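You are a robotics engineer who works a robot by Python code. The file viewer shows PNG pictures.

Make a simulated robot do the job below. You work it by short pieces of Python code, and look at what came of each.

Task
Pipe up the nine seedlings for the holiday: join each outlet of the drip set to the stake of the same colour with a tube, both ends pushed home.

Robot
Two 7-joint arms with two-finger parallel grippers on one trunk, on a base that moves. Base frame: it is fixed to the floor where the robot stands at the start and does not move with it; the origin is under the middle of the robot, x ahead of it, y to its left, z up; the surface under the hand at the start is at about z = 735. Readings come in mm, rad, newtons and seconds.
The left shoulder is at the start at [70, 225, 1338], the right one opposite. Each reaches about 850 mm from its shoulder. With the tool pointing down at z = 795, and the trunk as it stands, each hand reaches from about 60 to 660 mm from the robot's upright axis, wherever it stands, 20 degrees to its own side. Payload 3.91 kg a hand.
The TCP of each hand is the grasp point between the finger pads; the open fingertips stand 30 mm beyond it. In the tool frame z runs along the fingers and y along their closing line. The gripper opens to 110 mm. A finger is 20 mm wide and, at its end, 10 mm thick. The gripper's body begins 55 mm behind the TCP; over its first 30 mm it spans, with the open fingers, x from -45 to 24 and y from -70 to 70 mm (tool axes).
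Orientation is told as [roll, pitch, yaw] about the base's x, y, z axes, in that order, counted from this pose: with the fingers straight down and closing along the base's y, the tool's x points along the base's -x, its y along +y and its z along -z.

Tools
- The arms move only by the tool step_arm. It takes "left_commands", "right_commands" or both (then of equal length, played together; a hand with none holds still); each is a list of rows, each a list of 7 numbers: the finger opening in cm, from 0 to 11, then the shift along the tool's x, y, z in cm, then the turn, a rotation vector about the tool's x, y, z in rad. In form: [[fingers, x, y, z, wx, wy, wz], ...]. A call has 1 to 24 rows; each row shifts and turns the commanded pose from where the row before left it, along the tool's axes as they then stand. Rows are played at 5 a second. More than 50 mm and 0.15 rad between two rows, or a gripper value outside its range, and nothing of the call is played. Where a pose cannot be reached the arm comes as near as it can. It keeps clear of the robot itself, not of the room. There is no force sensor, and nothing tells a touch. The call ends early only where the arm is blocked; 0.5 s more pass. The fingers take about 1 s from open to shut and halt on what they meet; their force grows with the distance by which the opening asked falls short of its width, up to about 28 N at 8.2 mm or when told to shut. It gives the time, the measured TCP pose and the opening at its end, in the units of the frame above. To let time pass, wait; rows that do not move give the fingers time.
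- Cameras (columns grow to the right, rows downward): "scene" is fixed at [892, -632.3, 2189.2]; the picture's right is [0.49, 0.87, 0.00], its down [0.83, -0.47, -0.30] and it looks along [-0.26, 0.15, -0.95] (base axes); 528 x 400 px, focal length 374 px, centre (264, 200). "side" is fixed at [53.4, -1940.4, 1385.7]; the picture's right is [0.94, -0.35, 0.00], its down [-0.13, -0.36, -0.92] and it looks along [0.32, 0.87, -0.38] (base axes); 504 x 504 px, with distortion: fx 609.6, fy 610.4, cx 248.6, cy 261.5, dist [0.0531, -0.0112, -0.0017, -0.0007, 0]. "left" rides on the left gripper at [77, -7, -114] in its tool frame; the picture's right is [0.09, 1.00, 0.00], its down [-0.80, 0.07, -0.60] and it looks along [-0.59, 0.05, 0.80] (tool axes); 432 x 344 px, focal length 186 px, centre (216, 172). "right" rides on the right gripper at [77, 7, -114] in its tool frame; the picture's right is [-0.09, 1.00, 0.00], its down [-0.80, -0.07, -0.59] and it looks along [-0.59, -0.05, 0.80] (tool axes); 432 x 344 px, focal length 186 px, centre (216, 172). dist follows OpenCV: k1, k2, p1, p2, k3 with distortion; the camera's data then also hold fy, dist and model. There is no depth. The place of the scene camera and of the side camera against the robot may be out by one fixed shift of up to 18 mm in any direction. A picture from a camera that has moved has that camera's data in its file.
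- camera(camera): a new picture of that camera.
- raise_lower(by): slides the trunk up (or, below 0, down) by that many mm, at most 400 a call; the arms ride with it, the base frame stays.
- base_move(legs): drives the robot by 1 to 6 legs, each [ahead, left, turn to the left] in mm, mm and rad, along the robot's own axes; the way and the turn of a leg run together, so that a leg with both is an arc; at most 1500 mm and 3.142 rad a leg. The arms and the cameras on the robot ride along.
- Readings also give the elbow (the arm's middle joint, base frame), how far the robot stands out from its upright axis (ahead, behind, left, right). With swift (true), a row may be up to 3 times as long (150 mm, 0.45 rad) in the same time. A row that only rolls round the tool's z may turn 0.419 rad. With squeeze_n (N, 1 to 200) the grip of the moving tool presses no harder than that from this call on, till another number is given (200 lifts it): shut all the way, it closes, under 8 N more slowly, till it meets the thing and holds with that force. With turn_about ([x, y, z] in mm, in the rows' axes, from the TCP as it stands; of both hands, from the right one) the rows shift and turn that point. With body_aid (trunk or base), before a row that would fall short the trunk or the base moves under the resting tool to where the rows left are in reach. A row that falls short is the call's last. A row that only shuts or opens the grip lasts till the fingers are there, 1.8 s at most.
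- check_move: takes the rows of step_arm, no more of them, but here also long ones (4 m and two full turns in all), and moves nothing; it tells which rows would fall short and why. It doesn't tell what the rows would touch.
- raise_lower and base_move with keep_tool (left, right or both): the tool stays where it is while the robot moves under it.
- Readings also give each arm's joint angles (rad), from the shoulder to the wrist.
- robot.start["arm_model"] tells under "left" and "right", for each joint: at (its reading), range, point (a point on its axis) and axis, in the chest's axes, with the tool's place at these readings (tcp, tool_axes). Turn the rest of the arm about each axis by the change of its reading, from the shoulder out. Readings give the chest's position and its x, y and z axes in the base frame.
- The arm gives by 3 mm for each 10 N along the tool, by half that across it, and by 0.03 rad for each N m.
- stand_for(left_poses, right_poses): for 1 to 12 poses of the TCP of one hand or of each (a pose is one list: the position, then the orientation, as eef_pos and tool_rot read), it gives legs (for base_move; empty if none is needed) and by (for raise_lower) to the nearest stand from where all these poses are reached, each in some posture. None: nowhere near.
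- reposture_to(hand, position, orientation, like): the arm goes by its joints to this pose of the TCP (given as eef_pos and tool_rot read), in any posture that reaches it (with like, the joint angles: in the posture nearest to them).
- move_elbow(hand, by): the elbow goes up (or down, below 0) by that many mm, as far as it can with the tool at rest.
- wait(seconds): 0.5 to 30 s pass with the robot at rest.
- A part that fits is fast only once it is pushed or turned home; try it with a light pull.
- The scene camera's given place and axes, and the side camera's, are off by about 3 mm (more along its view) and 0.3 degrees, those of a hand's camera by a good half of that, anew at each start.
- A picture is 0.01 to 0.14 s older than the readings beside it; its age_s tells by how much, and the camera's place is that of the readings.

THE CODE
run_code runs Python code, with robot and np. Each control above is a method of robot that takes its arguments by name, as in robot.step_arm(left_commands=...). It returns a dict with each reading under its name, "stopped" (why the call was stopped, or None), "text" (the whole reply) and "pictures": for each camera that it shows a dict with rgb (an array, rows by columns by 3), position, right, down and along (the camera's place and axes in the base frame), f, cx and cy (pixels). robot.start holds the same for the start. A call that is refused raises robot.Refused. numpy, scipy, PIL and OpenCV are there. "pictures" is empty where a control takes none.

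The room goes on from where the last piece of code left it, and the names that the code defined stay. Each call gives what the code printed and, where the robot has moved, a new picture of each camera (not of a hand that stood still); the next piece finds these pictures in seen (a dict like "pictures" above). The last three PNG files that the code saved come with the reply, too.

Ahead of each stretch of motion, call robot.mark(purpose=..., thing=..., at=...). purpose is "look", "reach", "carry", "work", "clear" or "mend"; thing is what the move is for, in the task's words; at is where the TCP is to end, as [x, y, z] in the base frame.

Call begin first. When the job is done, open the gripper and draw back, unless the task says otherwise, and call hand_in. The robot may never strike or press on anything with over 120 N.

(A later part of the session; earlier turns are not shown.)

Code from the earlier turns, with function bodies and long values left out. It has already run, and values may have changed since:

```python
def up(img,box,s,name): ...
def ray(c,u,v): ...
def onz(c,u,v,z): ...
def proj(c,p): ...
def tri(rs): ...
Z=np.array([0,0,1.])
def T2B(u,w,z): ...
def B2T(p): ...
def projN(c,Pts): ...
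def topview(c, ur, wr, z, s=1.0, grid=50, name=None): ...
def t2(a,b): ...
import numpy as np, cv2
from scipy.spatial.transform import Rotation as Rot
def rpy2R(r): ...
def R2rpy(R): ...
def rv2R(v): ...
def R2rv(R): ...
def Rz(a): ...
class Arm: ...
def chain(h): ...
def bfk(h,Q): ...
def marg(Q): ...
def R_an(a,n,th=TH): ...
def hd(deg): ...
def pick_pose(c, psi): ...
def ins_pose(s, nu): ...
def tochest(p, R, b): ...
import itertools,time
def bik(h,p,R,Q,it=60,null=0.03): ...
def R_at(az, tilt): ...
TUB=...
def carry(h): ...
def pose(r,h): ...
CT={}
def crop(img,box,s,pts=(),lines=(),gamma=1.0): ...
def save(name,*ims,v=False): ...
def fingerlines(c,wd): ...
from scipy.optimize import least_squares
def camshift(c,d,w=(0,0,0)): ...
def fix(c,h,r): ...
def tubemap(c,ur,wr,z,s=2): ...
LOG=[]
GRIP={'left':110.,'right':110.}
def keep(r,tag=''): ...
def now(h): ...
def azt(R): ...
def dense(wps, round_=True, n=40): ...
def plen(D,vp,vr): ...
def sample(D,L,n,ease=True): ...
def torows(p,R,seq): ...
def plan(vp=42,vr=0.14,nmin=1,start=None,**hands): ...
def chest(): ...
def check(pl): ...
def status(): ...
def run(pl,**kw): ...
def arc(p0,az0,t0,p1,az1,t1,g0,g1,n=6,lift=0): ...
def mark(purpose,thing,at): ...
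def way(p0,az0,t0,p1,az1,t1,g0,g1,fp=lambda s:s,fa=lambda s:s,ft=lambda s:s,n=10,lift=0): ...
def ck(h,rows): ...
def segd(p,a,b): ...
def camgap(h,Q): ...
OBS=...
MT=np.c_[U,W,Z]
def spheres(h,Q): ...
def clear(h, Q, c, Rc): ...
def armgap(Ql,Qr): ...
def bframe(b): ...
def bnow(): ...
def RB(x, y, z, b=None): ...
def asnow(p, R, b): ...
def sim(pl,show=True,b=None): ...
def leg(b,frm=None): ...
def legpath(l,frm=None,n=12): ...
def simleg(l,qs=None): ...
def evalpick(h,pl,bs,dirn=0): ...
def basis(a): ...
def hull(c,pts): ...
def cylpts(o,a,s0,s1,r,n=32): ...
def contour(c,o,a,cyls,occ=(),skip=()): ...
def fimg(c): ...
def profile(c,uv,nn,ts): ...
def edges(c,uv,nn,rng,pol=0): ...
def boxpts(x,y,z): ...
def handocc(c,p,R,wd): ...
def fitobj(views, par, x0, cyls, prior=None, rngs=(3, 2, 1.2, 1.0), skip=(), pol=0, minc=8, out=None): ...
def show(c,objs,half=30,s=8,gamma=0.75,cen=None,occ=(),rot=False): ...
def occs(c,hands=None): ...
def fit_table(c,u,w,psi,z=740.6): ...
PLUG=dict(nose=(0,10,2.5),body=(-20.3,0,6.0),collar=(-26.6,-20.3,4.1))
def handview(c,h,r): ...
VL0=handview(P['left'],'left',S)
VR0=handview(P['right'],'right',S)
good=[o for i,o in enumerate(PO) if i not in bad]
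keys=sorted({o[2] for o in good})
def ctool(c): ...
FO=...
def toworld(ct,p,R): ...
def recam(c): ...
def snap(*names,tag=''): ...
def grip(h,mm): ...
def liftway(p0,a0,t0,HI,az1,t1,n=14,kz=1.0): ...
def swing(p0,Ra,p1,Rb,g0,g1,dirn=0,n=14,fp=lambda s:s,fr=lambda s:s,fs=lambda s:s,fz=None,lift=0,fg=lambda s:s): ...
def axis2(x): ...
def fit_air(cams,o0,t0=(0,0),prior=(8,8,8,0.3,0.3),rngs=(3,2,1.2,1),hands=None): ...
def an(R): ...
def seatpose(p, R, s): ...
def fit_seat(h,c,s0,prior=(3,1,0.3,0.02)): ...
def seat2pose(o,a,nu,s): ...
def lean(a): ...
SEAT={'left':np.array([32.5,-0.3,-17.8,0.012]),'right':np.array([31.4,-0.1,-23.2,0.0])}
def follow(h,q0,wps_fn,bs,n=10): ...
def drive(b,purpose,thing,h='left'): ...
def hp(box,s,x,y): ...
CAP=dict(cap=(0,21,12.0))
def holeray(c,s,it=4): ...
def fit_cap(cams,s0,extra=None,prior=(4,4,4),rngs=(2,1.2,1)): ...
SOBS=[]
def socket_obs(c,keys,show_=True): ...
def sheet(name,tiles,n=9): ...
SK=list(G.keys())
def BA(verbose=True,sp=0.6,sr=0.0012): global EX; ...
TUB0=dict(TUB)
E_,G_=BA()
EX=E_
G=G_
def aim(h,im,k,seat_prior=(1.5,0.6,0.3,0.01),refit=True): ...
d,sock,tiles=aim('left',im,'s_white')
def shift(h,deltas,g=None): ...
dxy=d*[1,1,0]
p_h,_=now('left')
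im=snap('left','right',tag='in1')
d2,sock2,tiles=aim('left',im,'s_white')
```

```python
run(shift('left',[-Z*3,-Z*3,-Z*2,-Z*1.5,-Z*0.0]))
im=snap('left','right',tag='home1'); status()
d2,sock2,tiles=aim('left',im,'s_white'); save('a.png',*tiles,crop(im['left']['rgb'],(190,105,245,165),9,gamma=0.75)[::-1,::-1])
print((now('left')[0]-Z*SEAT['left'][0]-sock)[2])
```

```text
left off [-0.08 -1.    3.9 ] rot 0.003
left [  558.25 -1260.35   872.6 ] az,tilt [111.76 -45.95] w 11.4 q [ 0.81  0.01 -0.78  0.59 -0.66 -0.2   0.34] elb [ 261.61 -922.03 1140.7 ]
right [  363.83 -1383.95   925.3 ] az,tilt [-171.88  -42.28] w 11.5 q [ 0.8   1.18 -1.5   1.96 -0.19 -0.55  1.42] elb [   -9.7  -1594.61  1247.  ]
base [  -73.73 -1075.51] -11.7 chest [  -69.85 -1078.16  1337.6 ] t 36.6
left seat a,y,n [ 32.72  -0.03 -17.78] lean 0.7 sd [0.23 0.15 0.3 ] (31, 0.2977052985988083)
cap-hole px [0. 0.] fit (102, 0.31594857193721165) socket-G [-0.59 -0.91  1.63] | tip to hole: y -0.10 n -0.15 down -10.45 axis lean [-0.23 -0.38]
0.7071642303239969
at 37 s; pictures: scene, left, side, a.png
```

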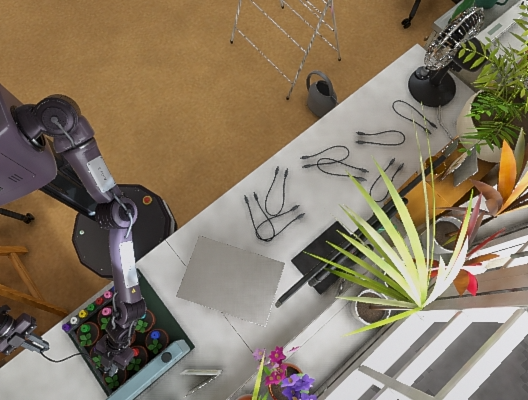

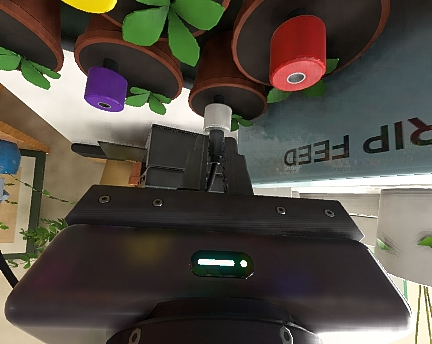

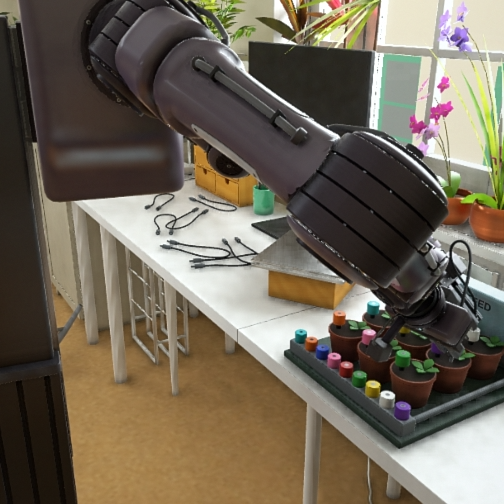

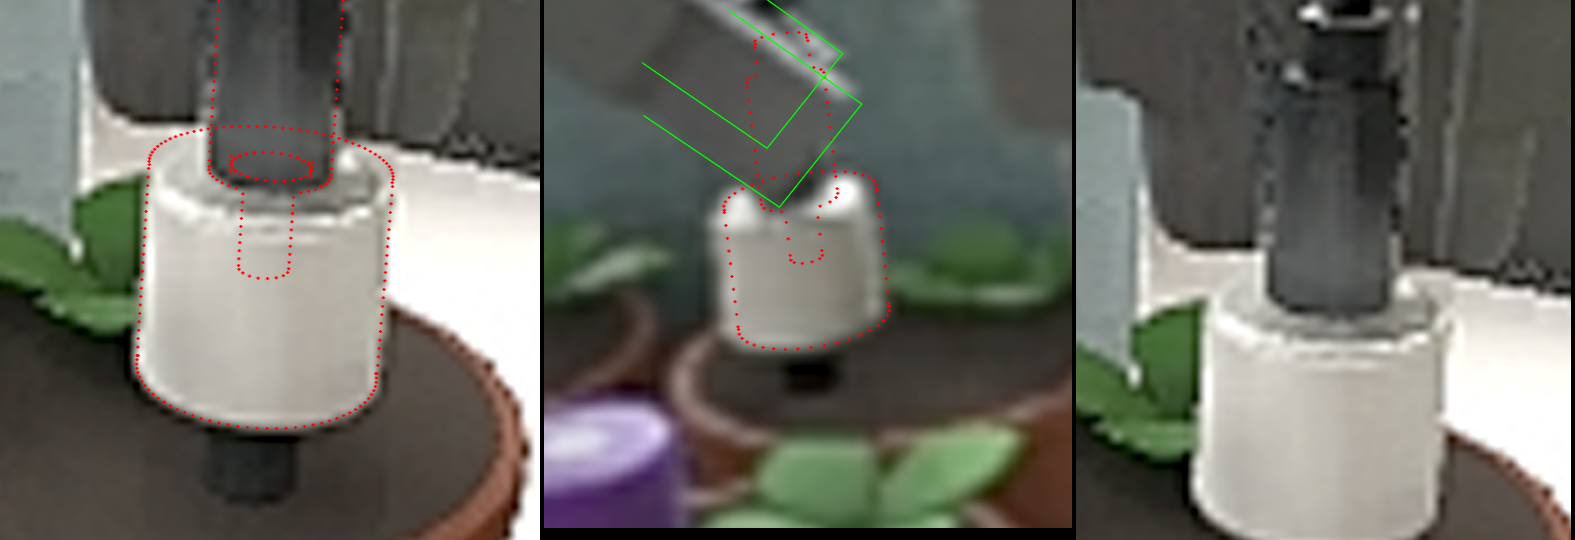

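```python
p,R=now('left')
seq=[(p+Z*3,R,0),(p+Z*3,R,11.1),(p+Z*3,R,11.1),(p+Z*5,R,11.1),(p+Z*7,R,11.1),(p+Z*9,R,11.1)]
run({'left':(torows(p,R,seq),seq)})
im=snap('left','right',tag='pull1'); status()
save('a.png',crop(im['left']['rgb'],(190,105,245,165),12,gamma=0.75)[::-1,::-1],crop(im['right']['rgb'],(240,120,290,175),12,gamma=0.75)[::-1,::-1])
```

```text
left off [-0.2   1.66 -6.8 ] rot 0.011
left [  558.05 -1258.69   874.8 ] az,tilt [111.73 -45.44] w 12.6 q [ 0.8   0.03 -0.78  0.66 -0.67 -0.24  0.36] elb [ 257.77 -919.18 1139.3 ]
right [  364.58 -1384.29   925.3 ] az,tilt [-171.88  -42.28] w 11.5 q [ 0.8   1.19 -1.5   1.97 -0.18 -0.55  1.42] elb [  -10.87 -1596.02  1246.9 ]
base [  -73.63 -1075.53] -11.7 chest [  -68.25 -1078.86  1337.7 ] t 38.3
at 38 s; pictures: scene, left, side, a.png
```

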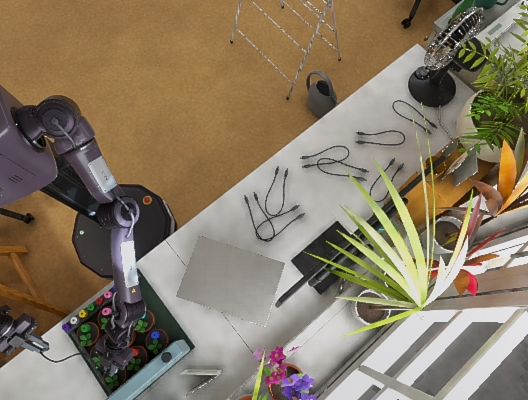

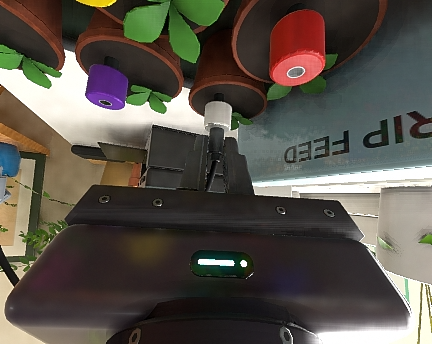

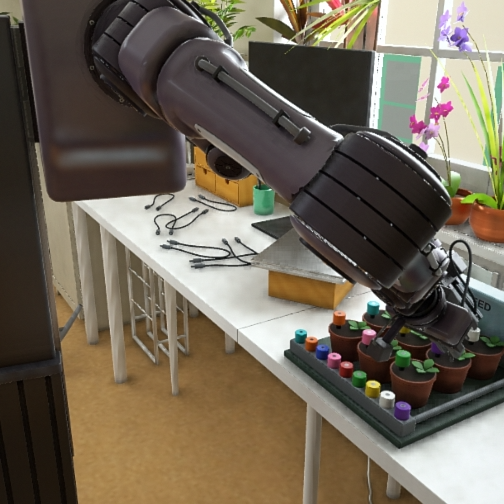

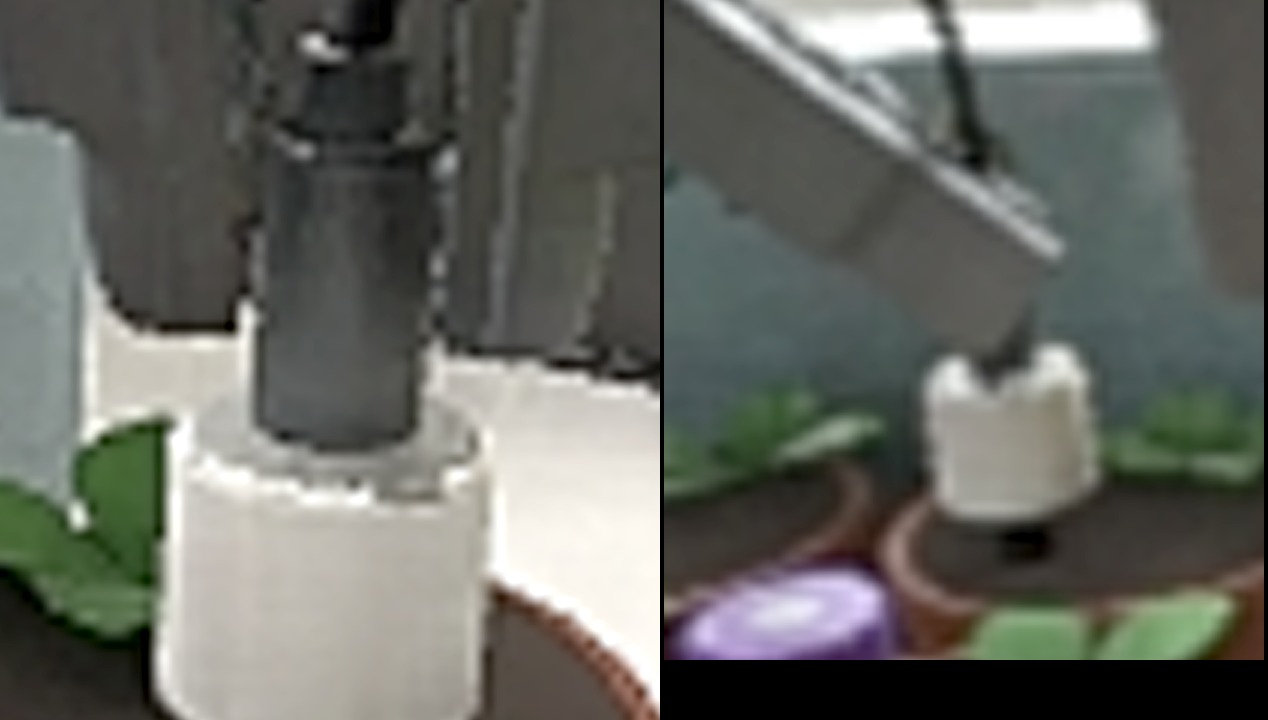

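```python
grip('left',24)
p,R=now('left'); n_=an(R)[:,2]
vL=T2B(378,-1195,910); RvL=R_at(108,-43)
wl=[(p+n_*25+Z*15,R,24)]+swing(p+n_*25+Z*15,R,vL,RvL,24,30,n=6,lift=12)
ph,Rh=seat2pose(G['o_white']+Z*18,-Z,190,SEAT['right'])
wr=swing(*now('right'),ph+Z*25,Rh,0,0,n=6,fp=lambda s:1-(1-s)**1.3,fz=lambda s:s**1.2)+[(ph,Rh,0)]
pl=plan(left=wl,right=wr,vp=30); sim(pl); r=check(pl)
if 'every row' in r['text']:
    mark('carry','tube',ph); run(pl); status()
    im=snap('right','left','side','scene',tag='hov1r')
    d,sock,tiles=aim('right',im,'o_white'); save('a.png',*tiles)
    save('b.png',crop(im['side']['rgb'],(300,200,504,450),4,gamma=0.8),crop(im['scene']['rgb'],(20,250,200,400),5,gamma=0.8))
```

```text
left width 23.6 None
left 9 rows; err 0.0 margin 0.49 camgap 148 q [ 0.58  0.59 -1.12  1.7  -0.61 -0.45  0.86] near {'tank': 33, 'set': 65}
right 9 rows; err 0.0 margin 0.52 camgap 146 q [ 0.37  0.98 -1.38  1.87  0.23 -0.58  1.01] near {'set': 25}
arm gap 76
every row is in reach
left off [-1.75  0.16  0.4 ] rot 0.007
right off [1.68 0.52 1.22] rot 0.005
left [  376.25 -1194.84   910.4 ] az,tilt [108.31 -42.8 ] w 29.5 q [ 0.31  0.45 -0.77  1.7  -0.73 -0.59  0.63] elb [ 160.94 -775.09 1080.2 ]
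right [  313.75 -1311.29   844.9 ] az,tilt [-170.14  -44.75] w 11.5 q [ 0.62  0.99 -1.69  1.87  0.28 -0.61  1.14] elb [    3.19 -1567.92  1188.9 ]
base [  -73.73 -1075.51] -11.7 chest [  -69.75 -1078.18  1338.9 ] t 42.1
right seat a,y,n [ 31.4    0.06 -23.19] lean -0.0 sd [0.28 0.2  0.3 ] (31, 0.44051300506026037)
cap-hole px [-1.74  0.37] fit (126, 0.3148595887328373) socket-G [-0.06 -0.1  -0.14] | tip to hole: y -0.45 n 1.64 down 9.27 axis lean [-0.26 -0.  ]
at 42 s; pictures: scene, right, left, side, a.png, b.png
```

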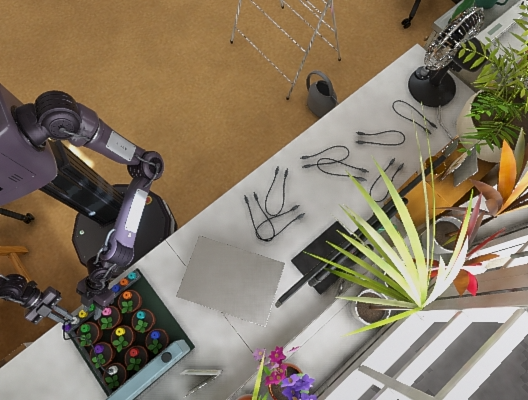

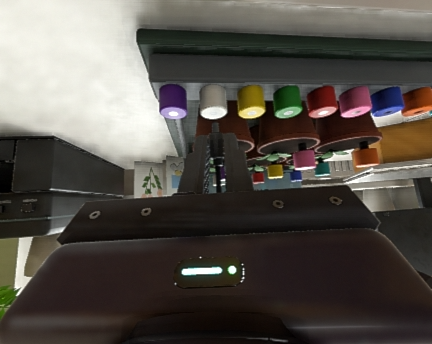

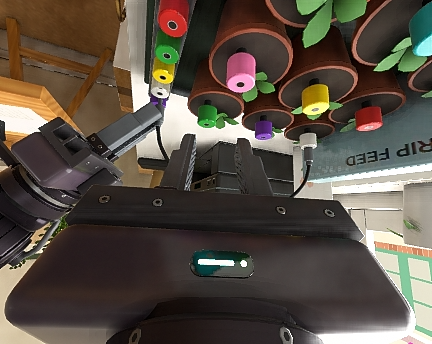

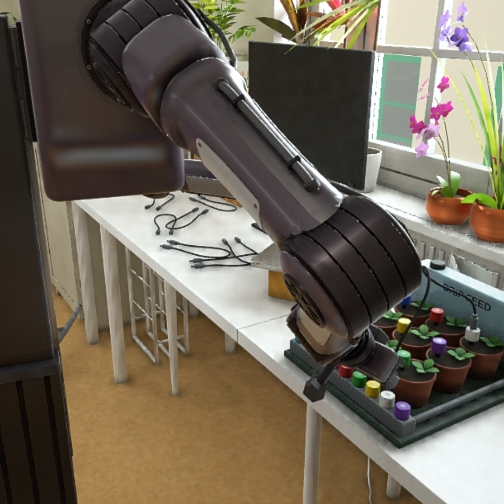

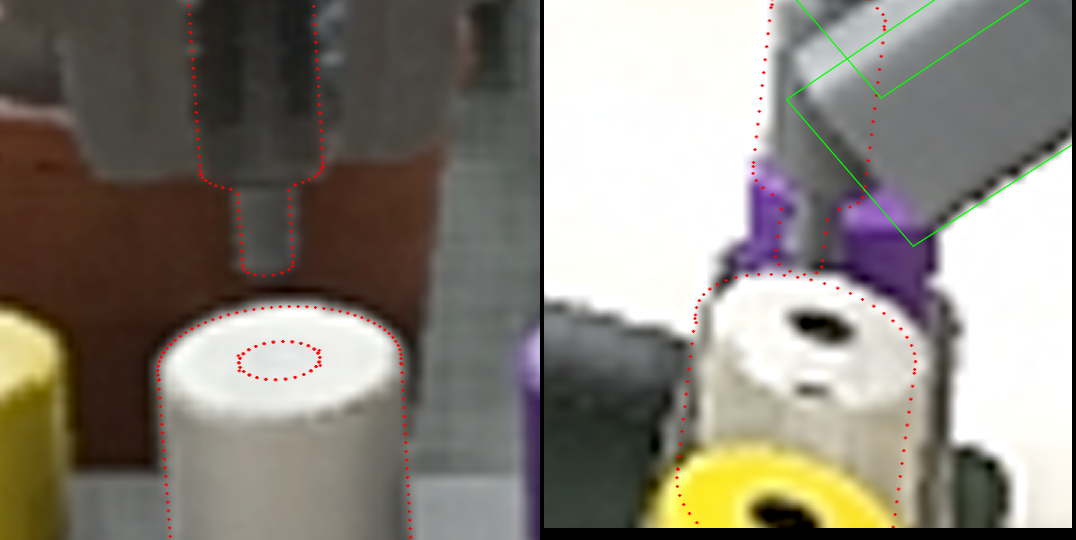

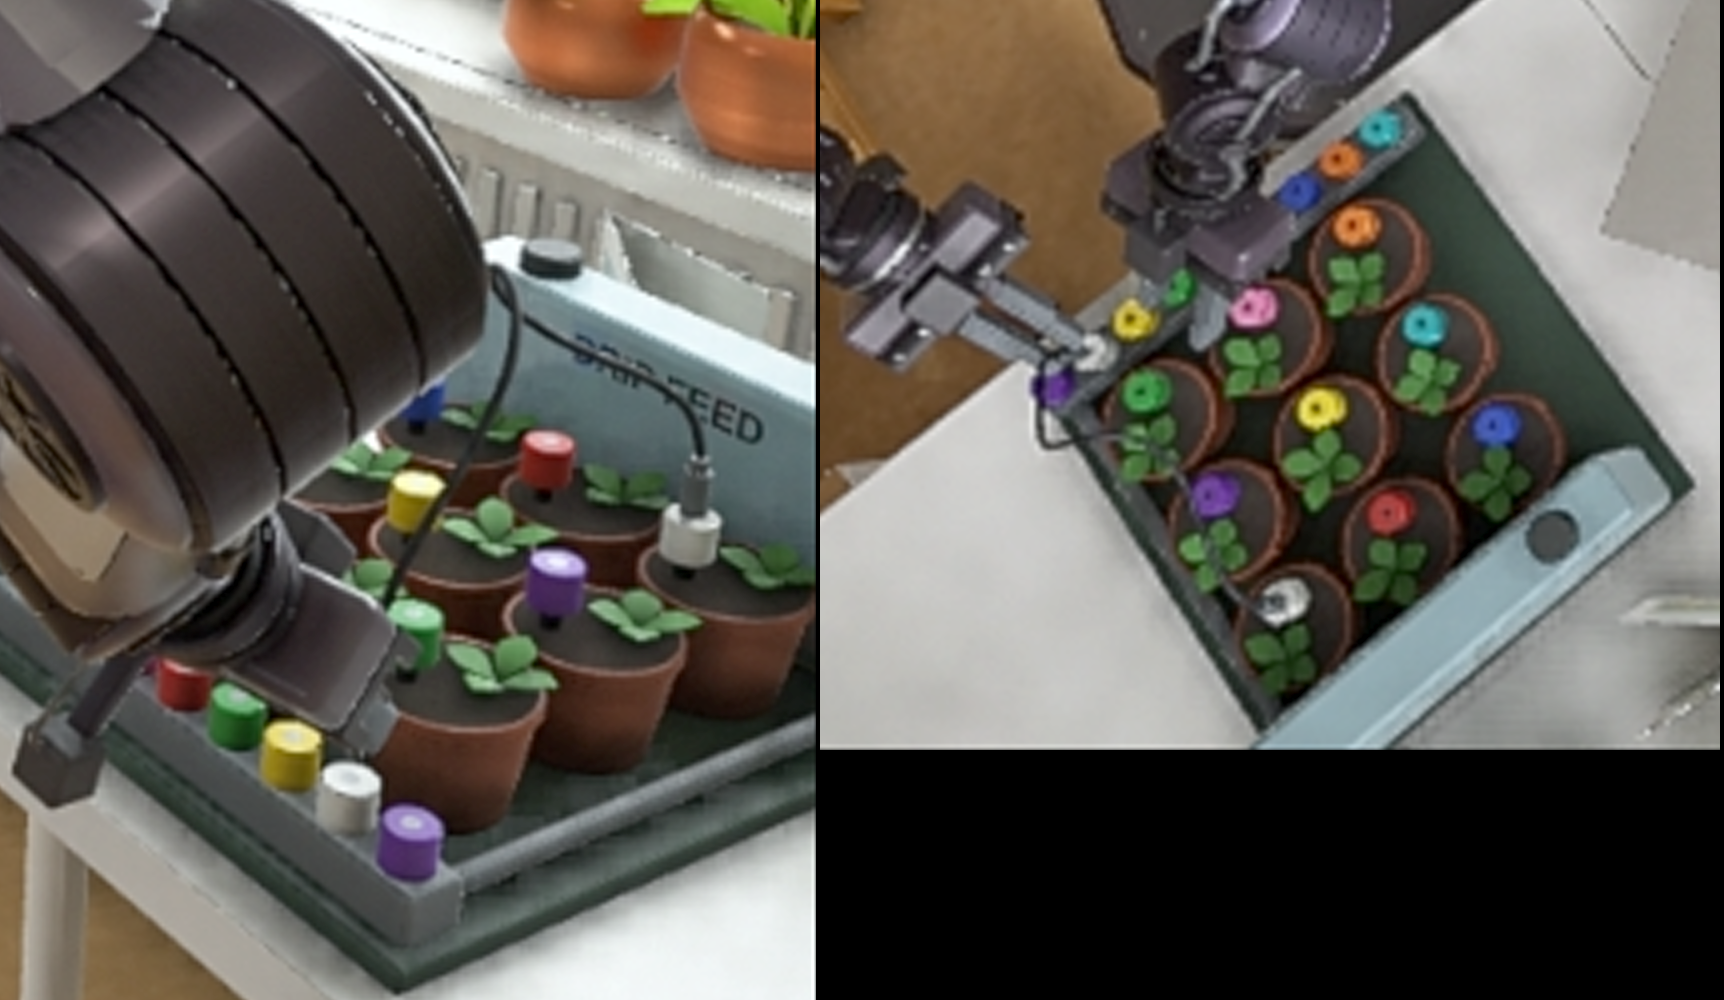

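```python
def depth(h,c,k,guess):
    # how far the nose is in, from the hand's own picture, given that it is on the socket's axis
    o,a=seatpose(c['tp'],c['tR'],SEAT[h]); F=an(c['tR']); pocc=[hull(c,cylpts(o,a,*PLUG[q])) for q in ('body','collar')]
    par=lambda x,i:(o+a*10+Z*x[0]+F[:,1]*x[1]+F[:,2]*x[2],-Z); best=None
    for g in (guess-2.5,guess,guess+2.5):
        x,sd,q=fitobj([(c,occs(c)+pocc)],par,[g,0,0],CAP,prior=(5,1.5,0.4),rngs=(2,1.2,1),minc=10)
        if best is None or q[1]<best[1][1]: best=(x,q)
    x,q=best; print('depth %.1f y %.1f'%(x[0],x[1]),q)
    return x[0],show(c,[(o,a,PLUG),(*par(x,0),CAP)],half=30,s=8,rot=True,cen=projN(c,(o+a*4)[None])[0],occ=[])
def enter(h,d,k,into=5.0):
    p,R=now(h); mark('work','tube',p+d-Z*10); dz=-d[2]+into
    run(shift(h,[d*[1,1,0]-Z*dz*0.15]+[-Z*dz*f for f in (0.25,0.25,0.2,0.15)]))
    im=snap(h,tag='in'); return depth(h,im[h],k,into-1)
def home(h,k,dep,over=3.5):
    dz=10-dep+over; run(shift(h,[-Z*dz*f for f in (0.33,0.3,0.22,0.15)]))
    im=snap(h,tag='home'); return depth(h,im[h],k,10)
dep,t1=enter('right',d,'o_white')
if dep>2:
    dep2,t2_=home('right','o_white',dep); save('a.png',t1,t2_)
else: save('a.png',t1)
status()
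```

```text
right off [-0.83  0.04  0.67] rot 0.004
depth 3.6 y 0.6 (108, 0.36258126458010004)
right off [0.13 0.18 4.66] rot 0.009
depth 11.7 y 0.2 (77, 0.3252682093394024)
left [  376.5  -1194.58   910.9 ] az,tilt [108.31 -42.8 ] w 29.5 q [ 0.31  0.44 -0.77  1.69 -0.73 -0.59  0.63] elb [ 159.01 -777.28 1078.9 ]
right [  311.52 -1311.79   826.1 ] az,tilt [-170.17  -45.49] w 11.3 q [ 0.59  0.95 -1.7   1.8   0.34 -0.56  1.12] elb [    6.73 -1562.57  1178.9 ]
base [  -73.73 -1075.51] -11.7 chest [  -71.79 -1076.58  1337.6 ] t 44.5
at 45 s; pictures: scene, right, side, a.png
```

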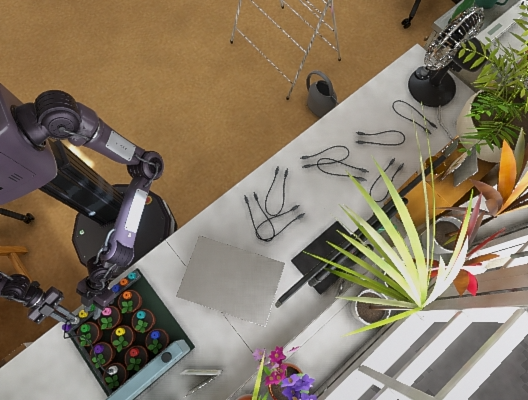

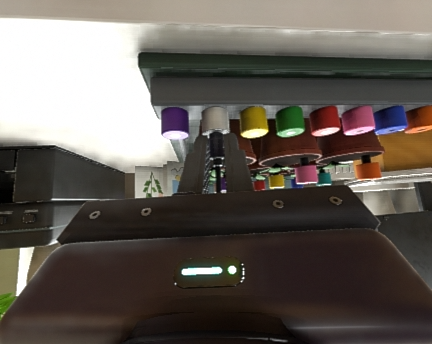

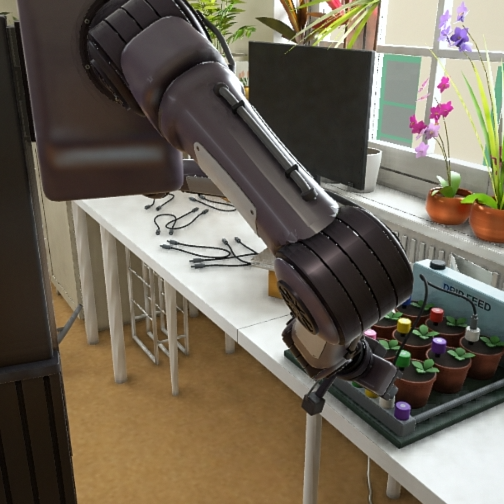

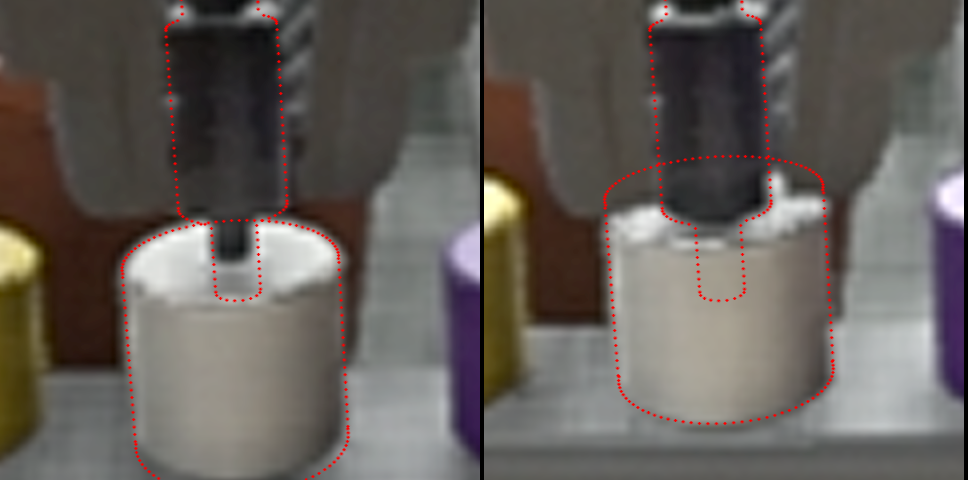

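```python
CAP=dict(cap=(0.4,21.8,12.0))
def pull(h,k,up=9.0):
    p,R=now(h); seq=[(p+Z*3,R,0),(p+Z*3.5,R,11.2),(p+Z*4,R,11.2),(p+Z*(up+4)/2,R,11.2),(p+Z*up,R,11.2)]
    run({h:(torows(p,R,seq),seq)}); c=snap(h,tag='pull')[h]; cen=projN(c,G[k][None])[0]
    return crop(c['rgb'],(cen[0]-30,cen[1]-25,cen[0]+30,cen[1]+45),8,gamma=0.7)[::-1,::-1]
t=pull('right','o_white'); im=snap('left','scene')
cen=projN(im['left'],G['o_white'][None])[0]
save('a.png',t,crop(im['left']['rgb'],(cen[0]-22,cen[1]-15,cen[0]+22,cen[1]+35),11,gamma=0.7)[::-1,::-1])
sc1=[c for c in LOG if c['tag']=='stand1' and c['name']=='scene'][0]
for nm,uv,z in (('rack',(288,98),0),('rack',(338,60),0),('rack',(232,42),0),('can',(320,106),0),('can top',(322,88),200)): print(nm,B2T(onz(sc1,*uv,z)))
save('b.png',crop(sc1['rgb'],(220,0,380,130),7,gamma=0.8))
```

```text
right off [ 0.51  0.01 -8.5 ] rot 0.018
rack [-213.57  244.89    0.  ]
rack [-218.35  710.52    0.  ]
rack [-810.79  240.64    0.  ]
can [-30.46 367.84   0.  ]
can top [-43.12 357.47 200.  ]
at 46 s; pictures: scene, side, a.png, b.png
```

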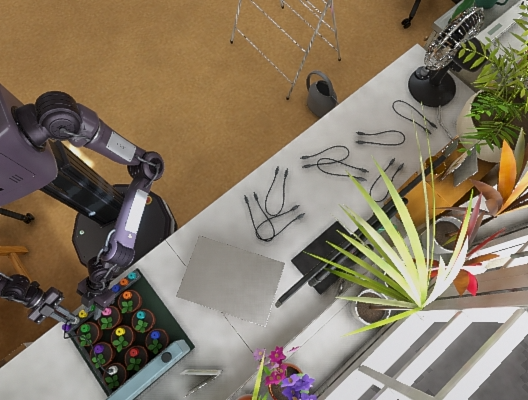

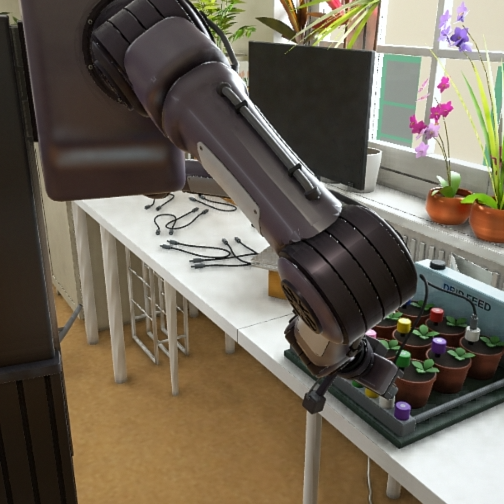

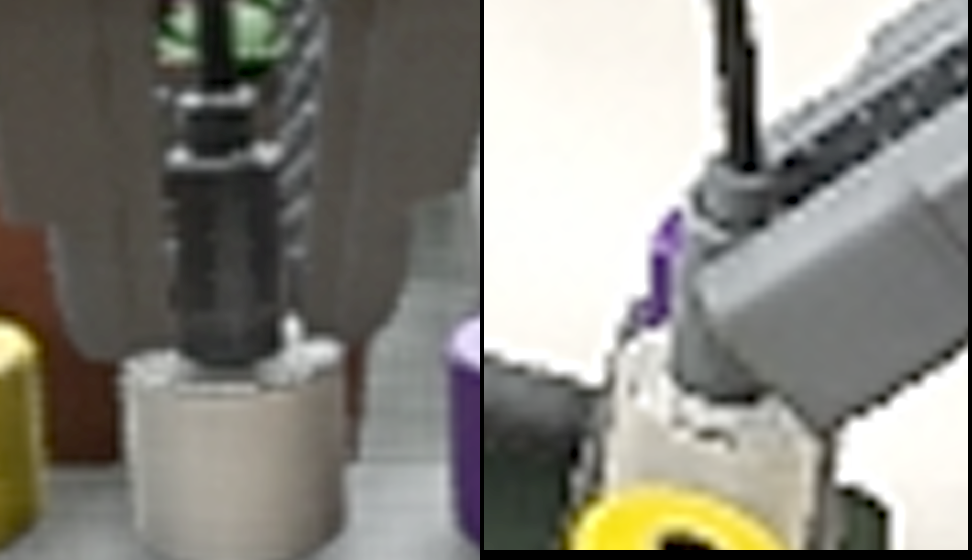

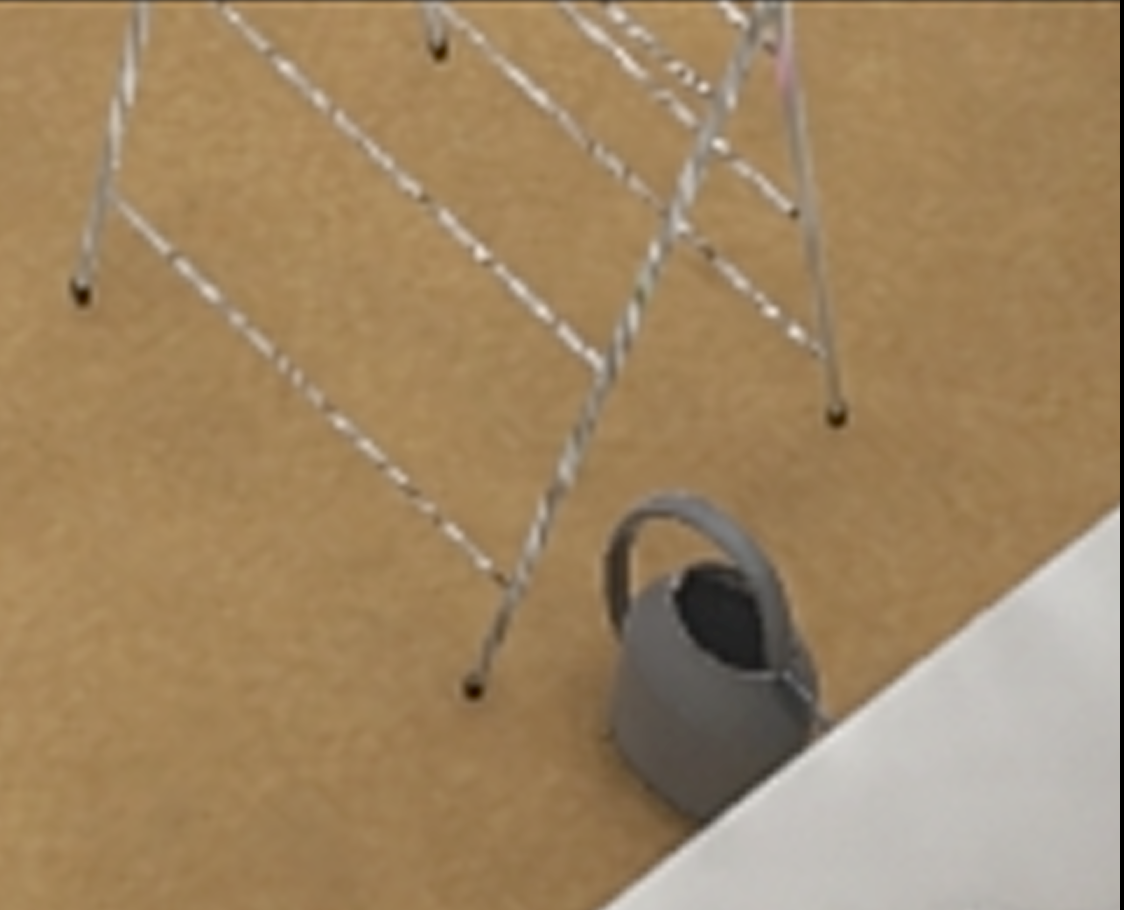

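```python
def get(tag,name): return [c for c in LOG if c['tag']==tag and c['name']==name][-1]
ca,cb=get('carry1','right'),get('carry1','left')
ims=[]
for z in (738,742.5):
    a=topview(ca,(420,600),(-640,-440),z,3.6,0); b=topview(cb,(420,600),(-640,-440),z,3.6,0)
    ga=cv2.cvtColor(a,cv2.COLOR_RGB2GRAY); gb=cv2.cvtColor(b,cv2.COLOR_RGB2GRAY); ims.append(np.dstack([ga,gb,gb]))
save('a.png',*ims)
save('b.png',crop(ca['rgb'],(0,0,160,100),7,gamma=0.6),crop(cb['rgb'],(70,50,190,160),6,gamma=0.6))
for H in (700,800,900,1000): print(H,projN(sc1,T2B(-216,478,H)[None]))
OBS['rack']=((-820,-200),(380,720),(0,1050))
def okbase(b): return min(np.hypot(b[0]+35,b[1]-385)-90,np.hypot(b[0]+214,b[1]-245)-10,np.hypot(b[0]-345,b[1]-145)-25,np.hypot(b[0]-150,b[1]-370)-40)>300
def bestpick(tn,hs=('right',),us=(-70,),zs=(1340,),hds=(-12,0,12,25,40,55),top=4):
    for ip,pl in enumerate(TUB[tn]):
        for h in hs:
            bs=[b for b in itertools.product(us,np.arange(-1000,21,70),hds,zs) if okbase(b) and abs(b[1]-pl[1])<650]
            for dirn in (1,-1):
                Q,mm,cl_=evalpick(h,pl,bs,dirn); mm=np.where(cl_>10,mm,-1); o=np.argsort(-mm)[:top]
                if mm[o[0]]>0: print(tn,ip,h,dirn,[(tuple(int(x) for x in bs[i]),float(round(mm[i],2))) for i in o],Q[o[0]])
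for tn in ('T7','T8','T9'): bestpick(tn)
```

```text
700 [[330.94  -6.  ]]
800 [[334.5  -23.23]]
900 [[338.45 -42.39]]
1000 [[342.88 -63.83]]
T7 0 right 1 [((-70, -650, 55, 1340), 0.44), ((-70, -580, 55, 1340), 0.44), ((-70, -720, 55, 1340), 0.43), ((-70, -580, 40, 1340), 0.43)] [ 0.87  0.73 -1.82  1.01 -0.17  0.52 -2.36]
T7 0 right -1 [((-70, -90, 25, 1340), 0.36), ((-70, -90, 40, 1340), 0.34), ((-70, -160, 25, 1340), 0.32), ((-70, -160, 12, 1340), 0.26)] [ 0.72  0.87 -1.79  0.55 -0.96  1.1   2.64]
T7 1 right 1 [((-70, -650, 55, 1340), 0.44), ((-70, -580, 55, 1340), 0.44), ((-70, -720, 55, 1340), 0.44), ((-70, -510, 40, 1340), 0.43)] [ 0.82  0.82 -1.8   1.19 -0.14  0.4  -2.38]
T7 1 right -1 [((-70, -90, 25, 1340), 0.37), ((-70, -90, 12, 1340), 0.34), ((-70, -160, 12, 1340), 0.34), ((-70, -160, 25, 1340), 0.31)] [ 0.59  0.99 -1.61  0.69 -0.99  0.99  2.58]
T9 0 right 1 [((-70, -650, 55, 1340), 0.45), ((-70, -720, 55, 1340), 0.44), ((-70, -580, 55, 1340), 0.44), ((-70, -580, 40, 1340), 0.44)] [ 0.67  0.91 -1.62  0.94  0.08  0.34 -1.94]
T9 0 right -1 [((-70, -580, 40, 1340), 0.17), ((-70, -720, 55, 1340), 0.14), ((-70, -510, 40, 1340), 0.12), ((-70, -370, 40, 1340), 0.11)] [ 0.45  0.36  0.08  0.53 -0.94 -0.25  2.8 ]
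T9 1 right 1 [((-70, -650, 55, 1340), 0.45), ((-70, -580, 55, 1340), 0.44), ((-70, -720, 55, 1340), 0.44), ((-70, -510, 40, 1340), 0.44)] [ 0.66  0.95 -1.63  1.08  0.1   0.26 -1.98]
T9 1 right -1 [((-70, -300, 25, 1340), 0.19), ((-70, -440, 25, 1340), 0.17), ((-70, -510, 25, 1340), 0.17), ((-70, -370, 25, 1340), 0.17)] [ 0.58  0.64 -0.64  0.34 -1.14  0.38  2.81]
at 46 s; pictures: a.png, b.png
```

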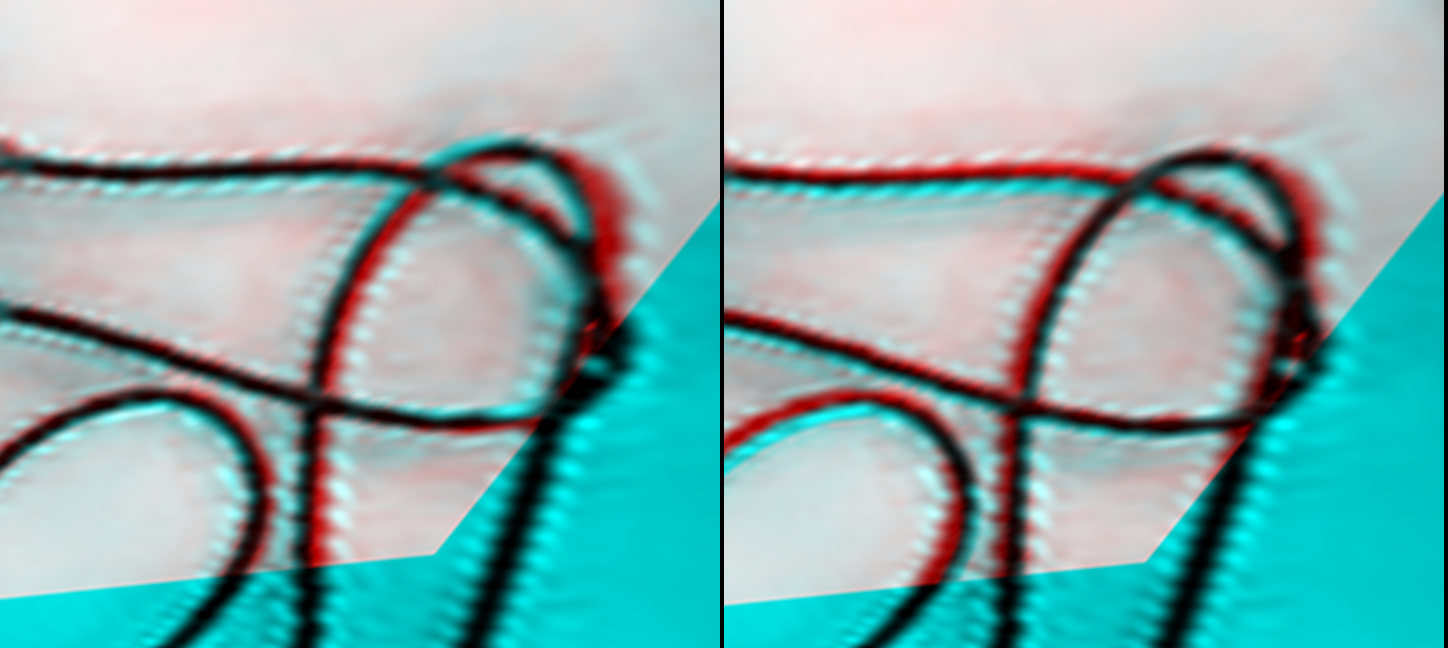

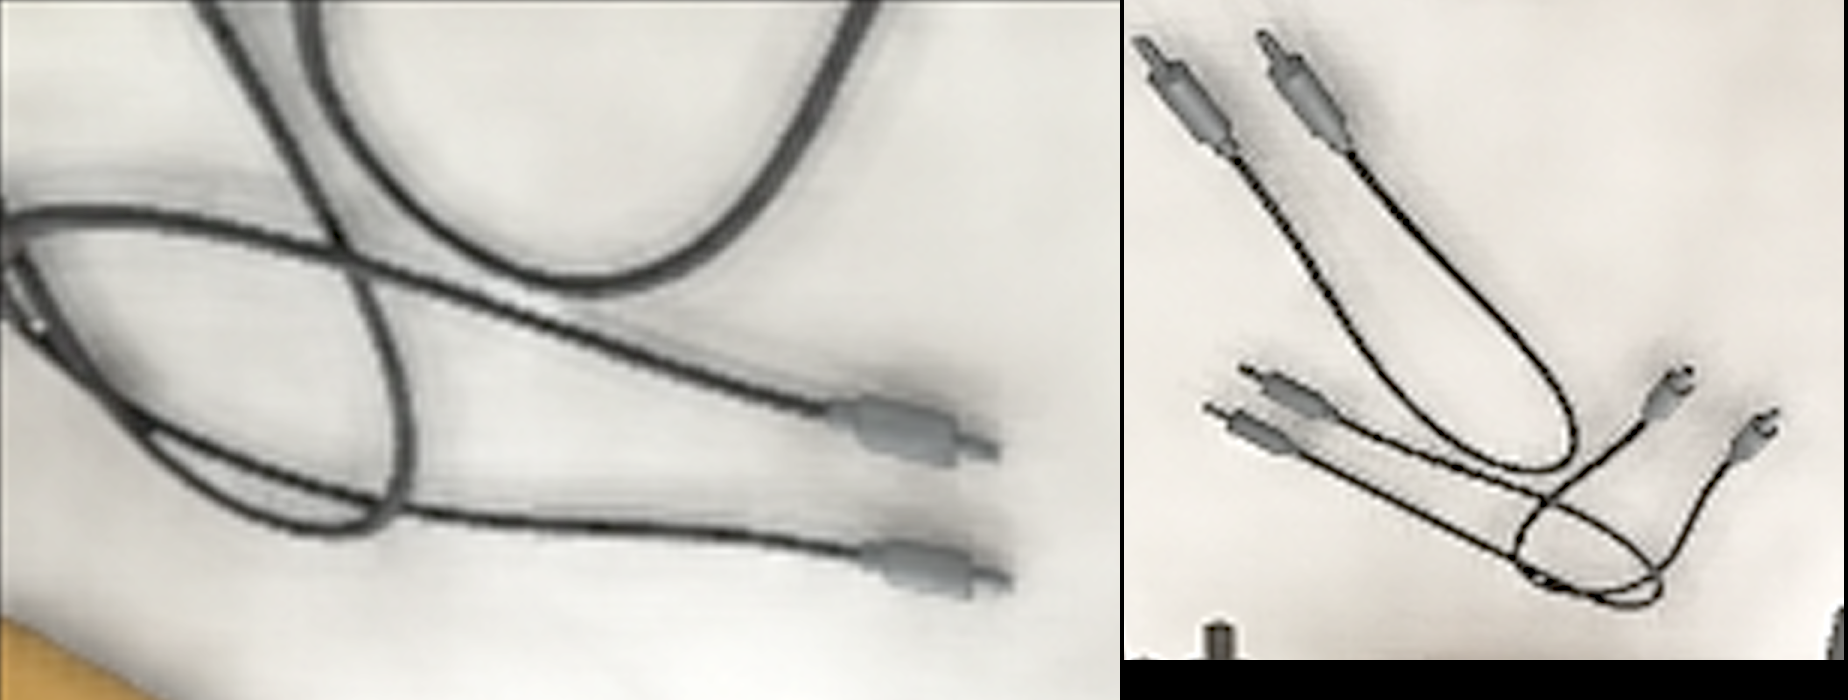

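```python
OBS['rack']=((-820,-200),(240,720),(0,760)); OBS.pop('laptop',None)
OBS['tubes']=((305,600),(-1400,-1230),(735,1010))
LAPC=np.array([584,-788.]); LAPA=np.radians(32.3)
def clear(h,Q,c,Rc):
    s,rad=spheres(h,Q); s=(np.einsum('...ij,...kj->...ki',Rc,s)+np.asarray(c)[...,None,:])@MT; res={}
    for k,b in OBS.items():
        b=np.array(b,float); d=np.linalg.norm(np.maximum(np.maximum(b[:,0]-s,s-b[:,1]),0),axis=-1)-rad
        res[k]=(d[:,:-2] if k=='table' else d).min(1)
    t=(s-np.r_[LAPC,0])@Rz(LAPA); b=np.array(((-168,168),(-118,118),(735,845.)))
    res['laptop']=(np.linalg.norm(np.maximum(np.maximum(b[:,0]-t,t-b[:,1]),0),axis=-1)-rad).min(1)
    return res
def Rrel(az,tilt,b=None): return R_at(az+(bnow() if b is None else b)[2],tilt)
def withdraw_plan(rt=(330,-170,1000),raz=260,lt=(390,150,960),laz=140):
    p,R=now('right'); n_=an(R)[:,2]; p1=p+n_*35+Z*12
    wr=[(p1,R,GRIP['right'])]+swing(p1,R,RB(*rt),Rrel(raz,-40),GRIP['right'],34,n=8,fp=lambda s:1-(1-s)**1.5,fr=lambda s:s**1.3,fs=lambda s:s**1.3)
    wl=swing(*now('left'),RB(*lt),Rrel(laz,-45),GRIP['left'],42,n=6,fz=lambda s:1-(1-s)**2)
    return plan(left=wl,right=wr,vr=0.147)
grip('right',22)
pl=withdraw_plan(); o_=sim(pl); r=check(pl)
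B7=np.array([-70,-580,40,bnow()[3]]); simleg(leg(B7),{h:o_[h][-1] for h in o_})
if 'every row' in r['text']:
    mark('clear','tube',pl['right'][1][-1][0]); run(pl); status()
    im=snap('right','left','side','scene',tag='out1')
    save('a.png',crop(im['side']['rgb'],(300,200,504,450),4,gamma=0.8),crop(im['scene']['rgb'],(20,250,200,400),5,gamma=0.8))
```

```text
right width 21.5 None
left 10 rows; err 0.0 margin 0.27 camgap 140 q [ 0.07  1.24 -0.81  2.24 -0.25 -0.46  1.01] near {'tubes': 27}
right 10 rows; err 0.0 margin 0.19 camgap 146 q [ 0.7   1.47 -1.21  2.27 -0.69  0.09  0.81] near {'set': 21, 'tubes': -4}
arm gap 99
every row is in reach
left {'laptop': 100}
right {'tubes': 12}
leg [131.11 497.05   0.9 ] u range -70.0 -15.0 end [ -70.  -580.    40.  1338.4]
left off [0.28 0.53 1.5 ] rot 0.010
right off [ 1.54  1.99 -0.4 ] rot 0.002
left [  337.91 -1006.88   961.5 ] az,tilt [128.08 -45.09] w 41.8 q [-0.29  1.05 -0.38  2.24 -0.43 -0.48  0.88] elb [  64.84 -611.2  1185.2 ]
right [  216.78 -1307.12   999.6 ] az,tilt [-111.56  -39.99] w 33.0 q [ 0.92  1.49 -1.45  2.28 -0.66  0.09  0.81] elb [  -72.58 -1607.35  1312.1 ]
base [  -73.73 -1075.51] -11.7 chest [  -70.94 -1077.45  1339.1 ] t 49.6
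at 50 s; pictures: scene, right, left, side, a.png
```

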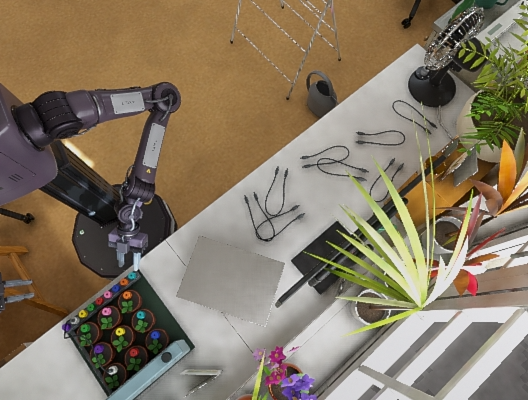

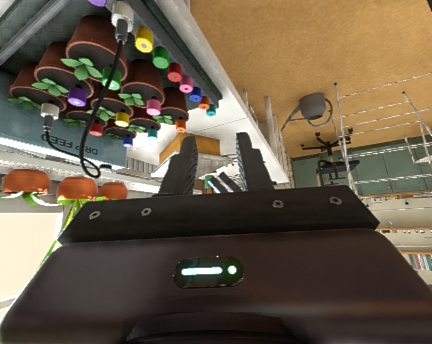

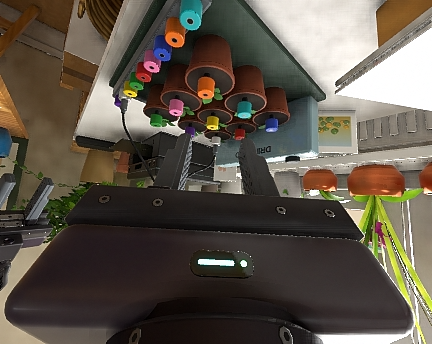

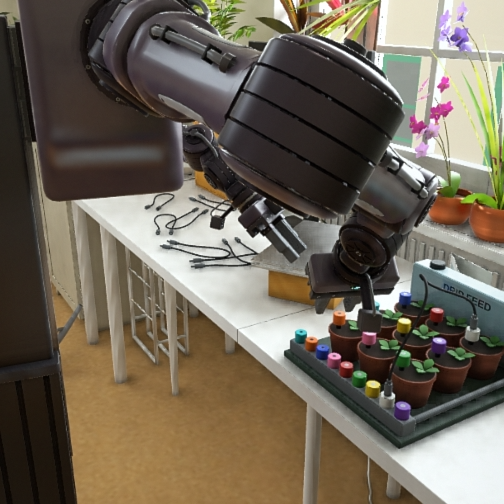

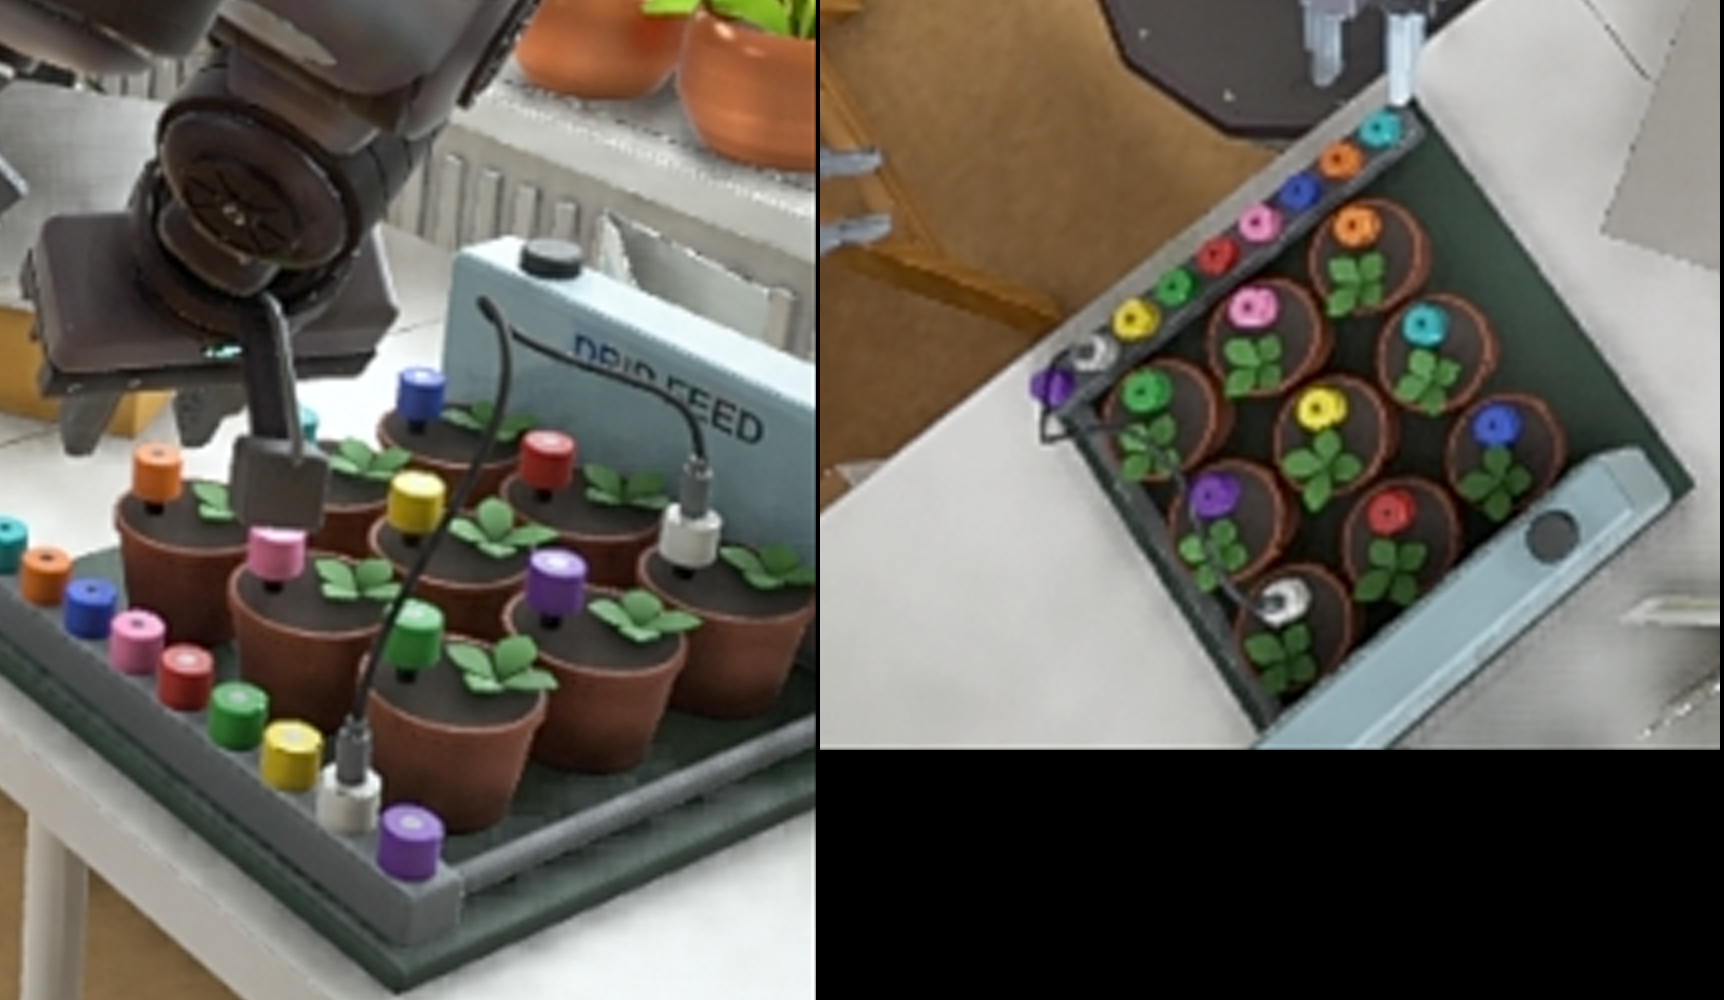

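```python
save('a.png',crop(im['left']['rgb'],(0,0,160,160),6,gamma=0.6)[::-1,::-1],crop(im['right']['rgb'],(200,0,432,200),4,gamma=0.7)[::-1,::-1])
a=topview(im['left'],(-100,500),(-2000,-700),0,0.8,100); b=topview(get('air1','left'),(-100,500),(-2000,-700),0,0.8,100); c=topview(VR0,(-100,500),(-2000,-700),0,0.8,100)
save('b.png',a,b,c,v=True)
```

```text
at 50 s; pictures: a.png, b.png
```

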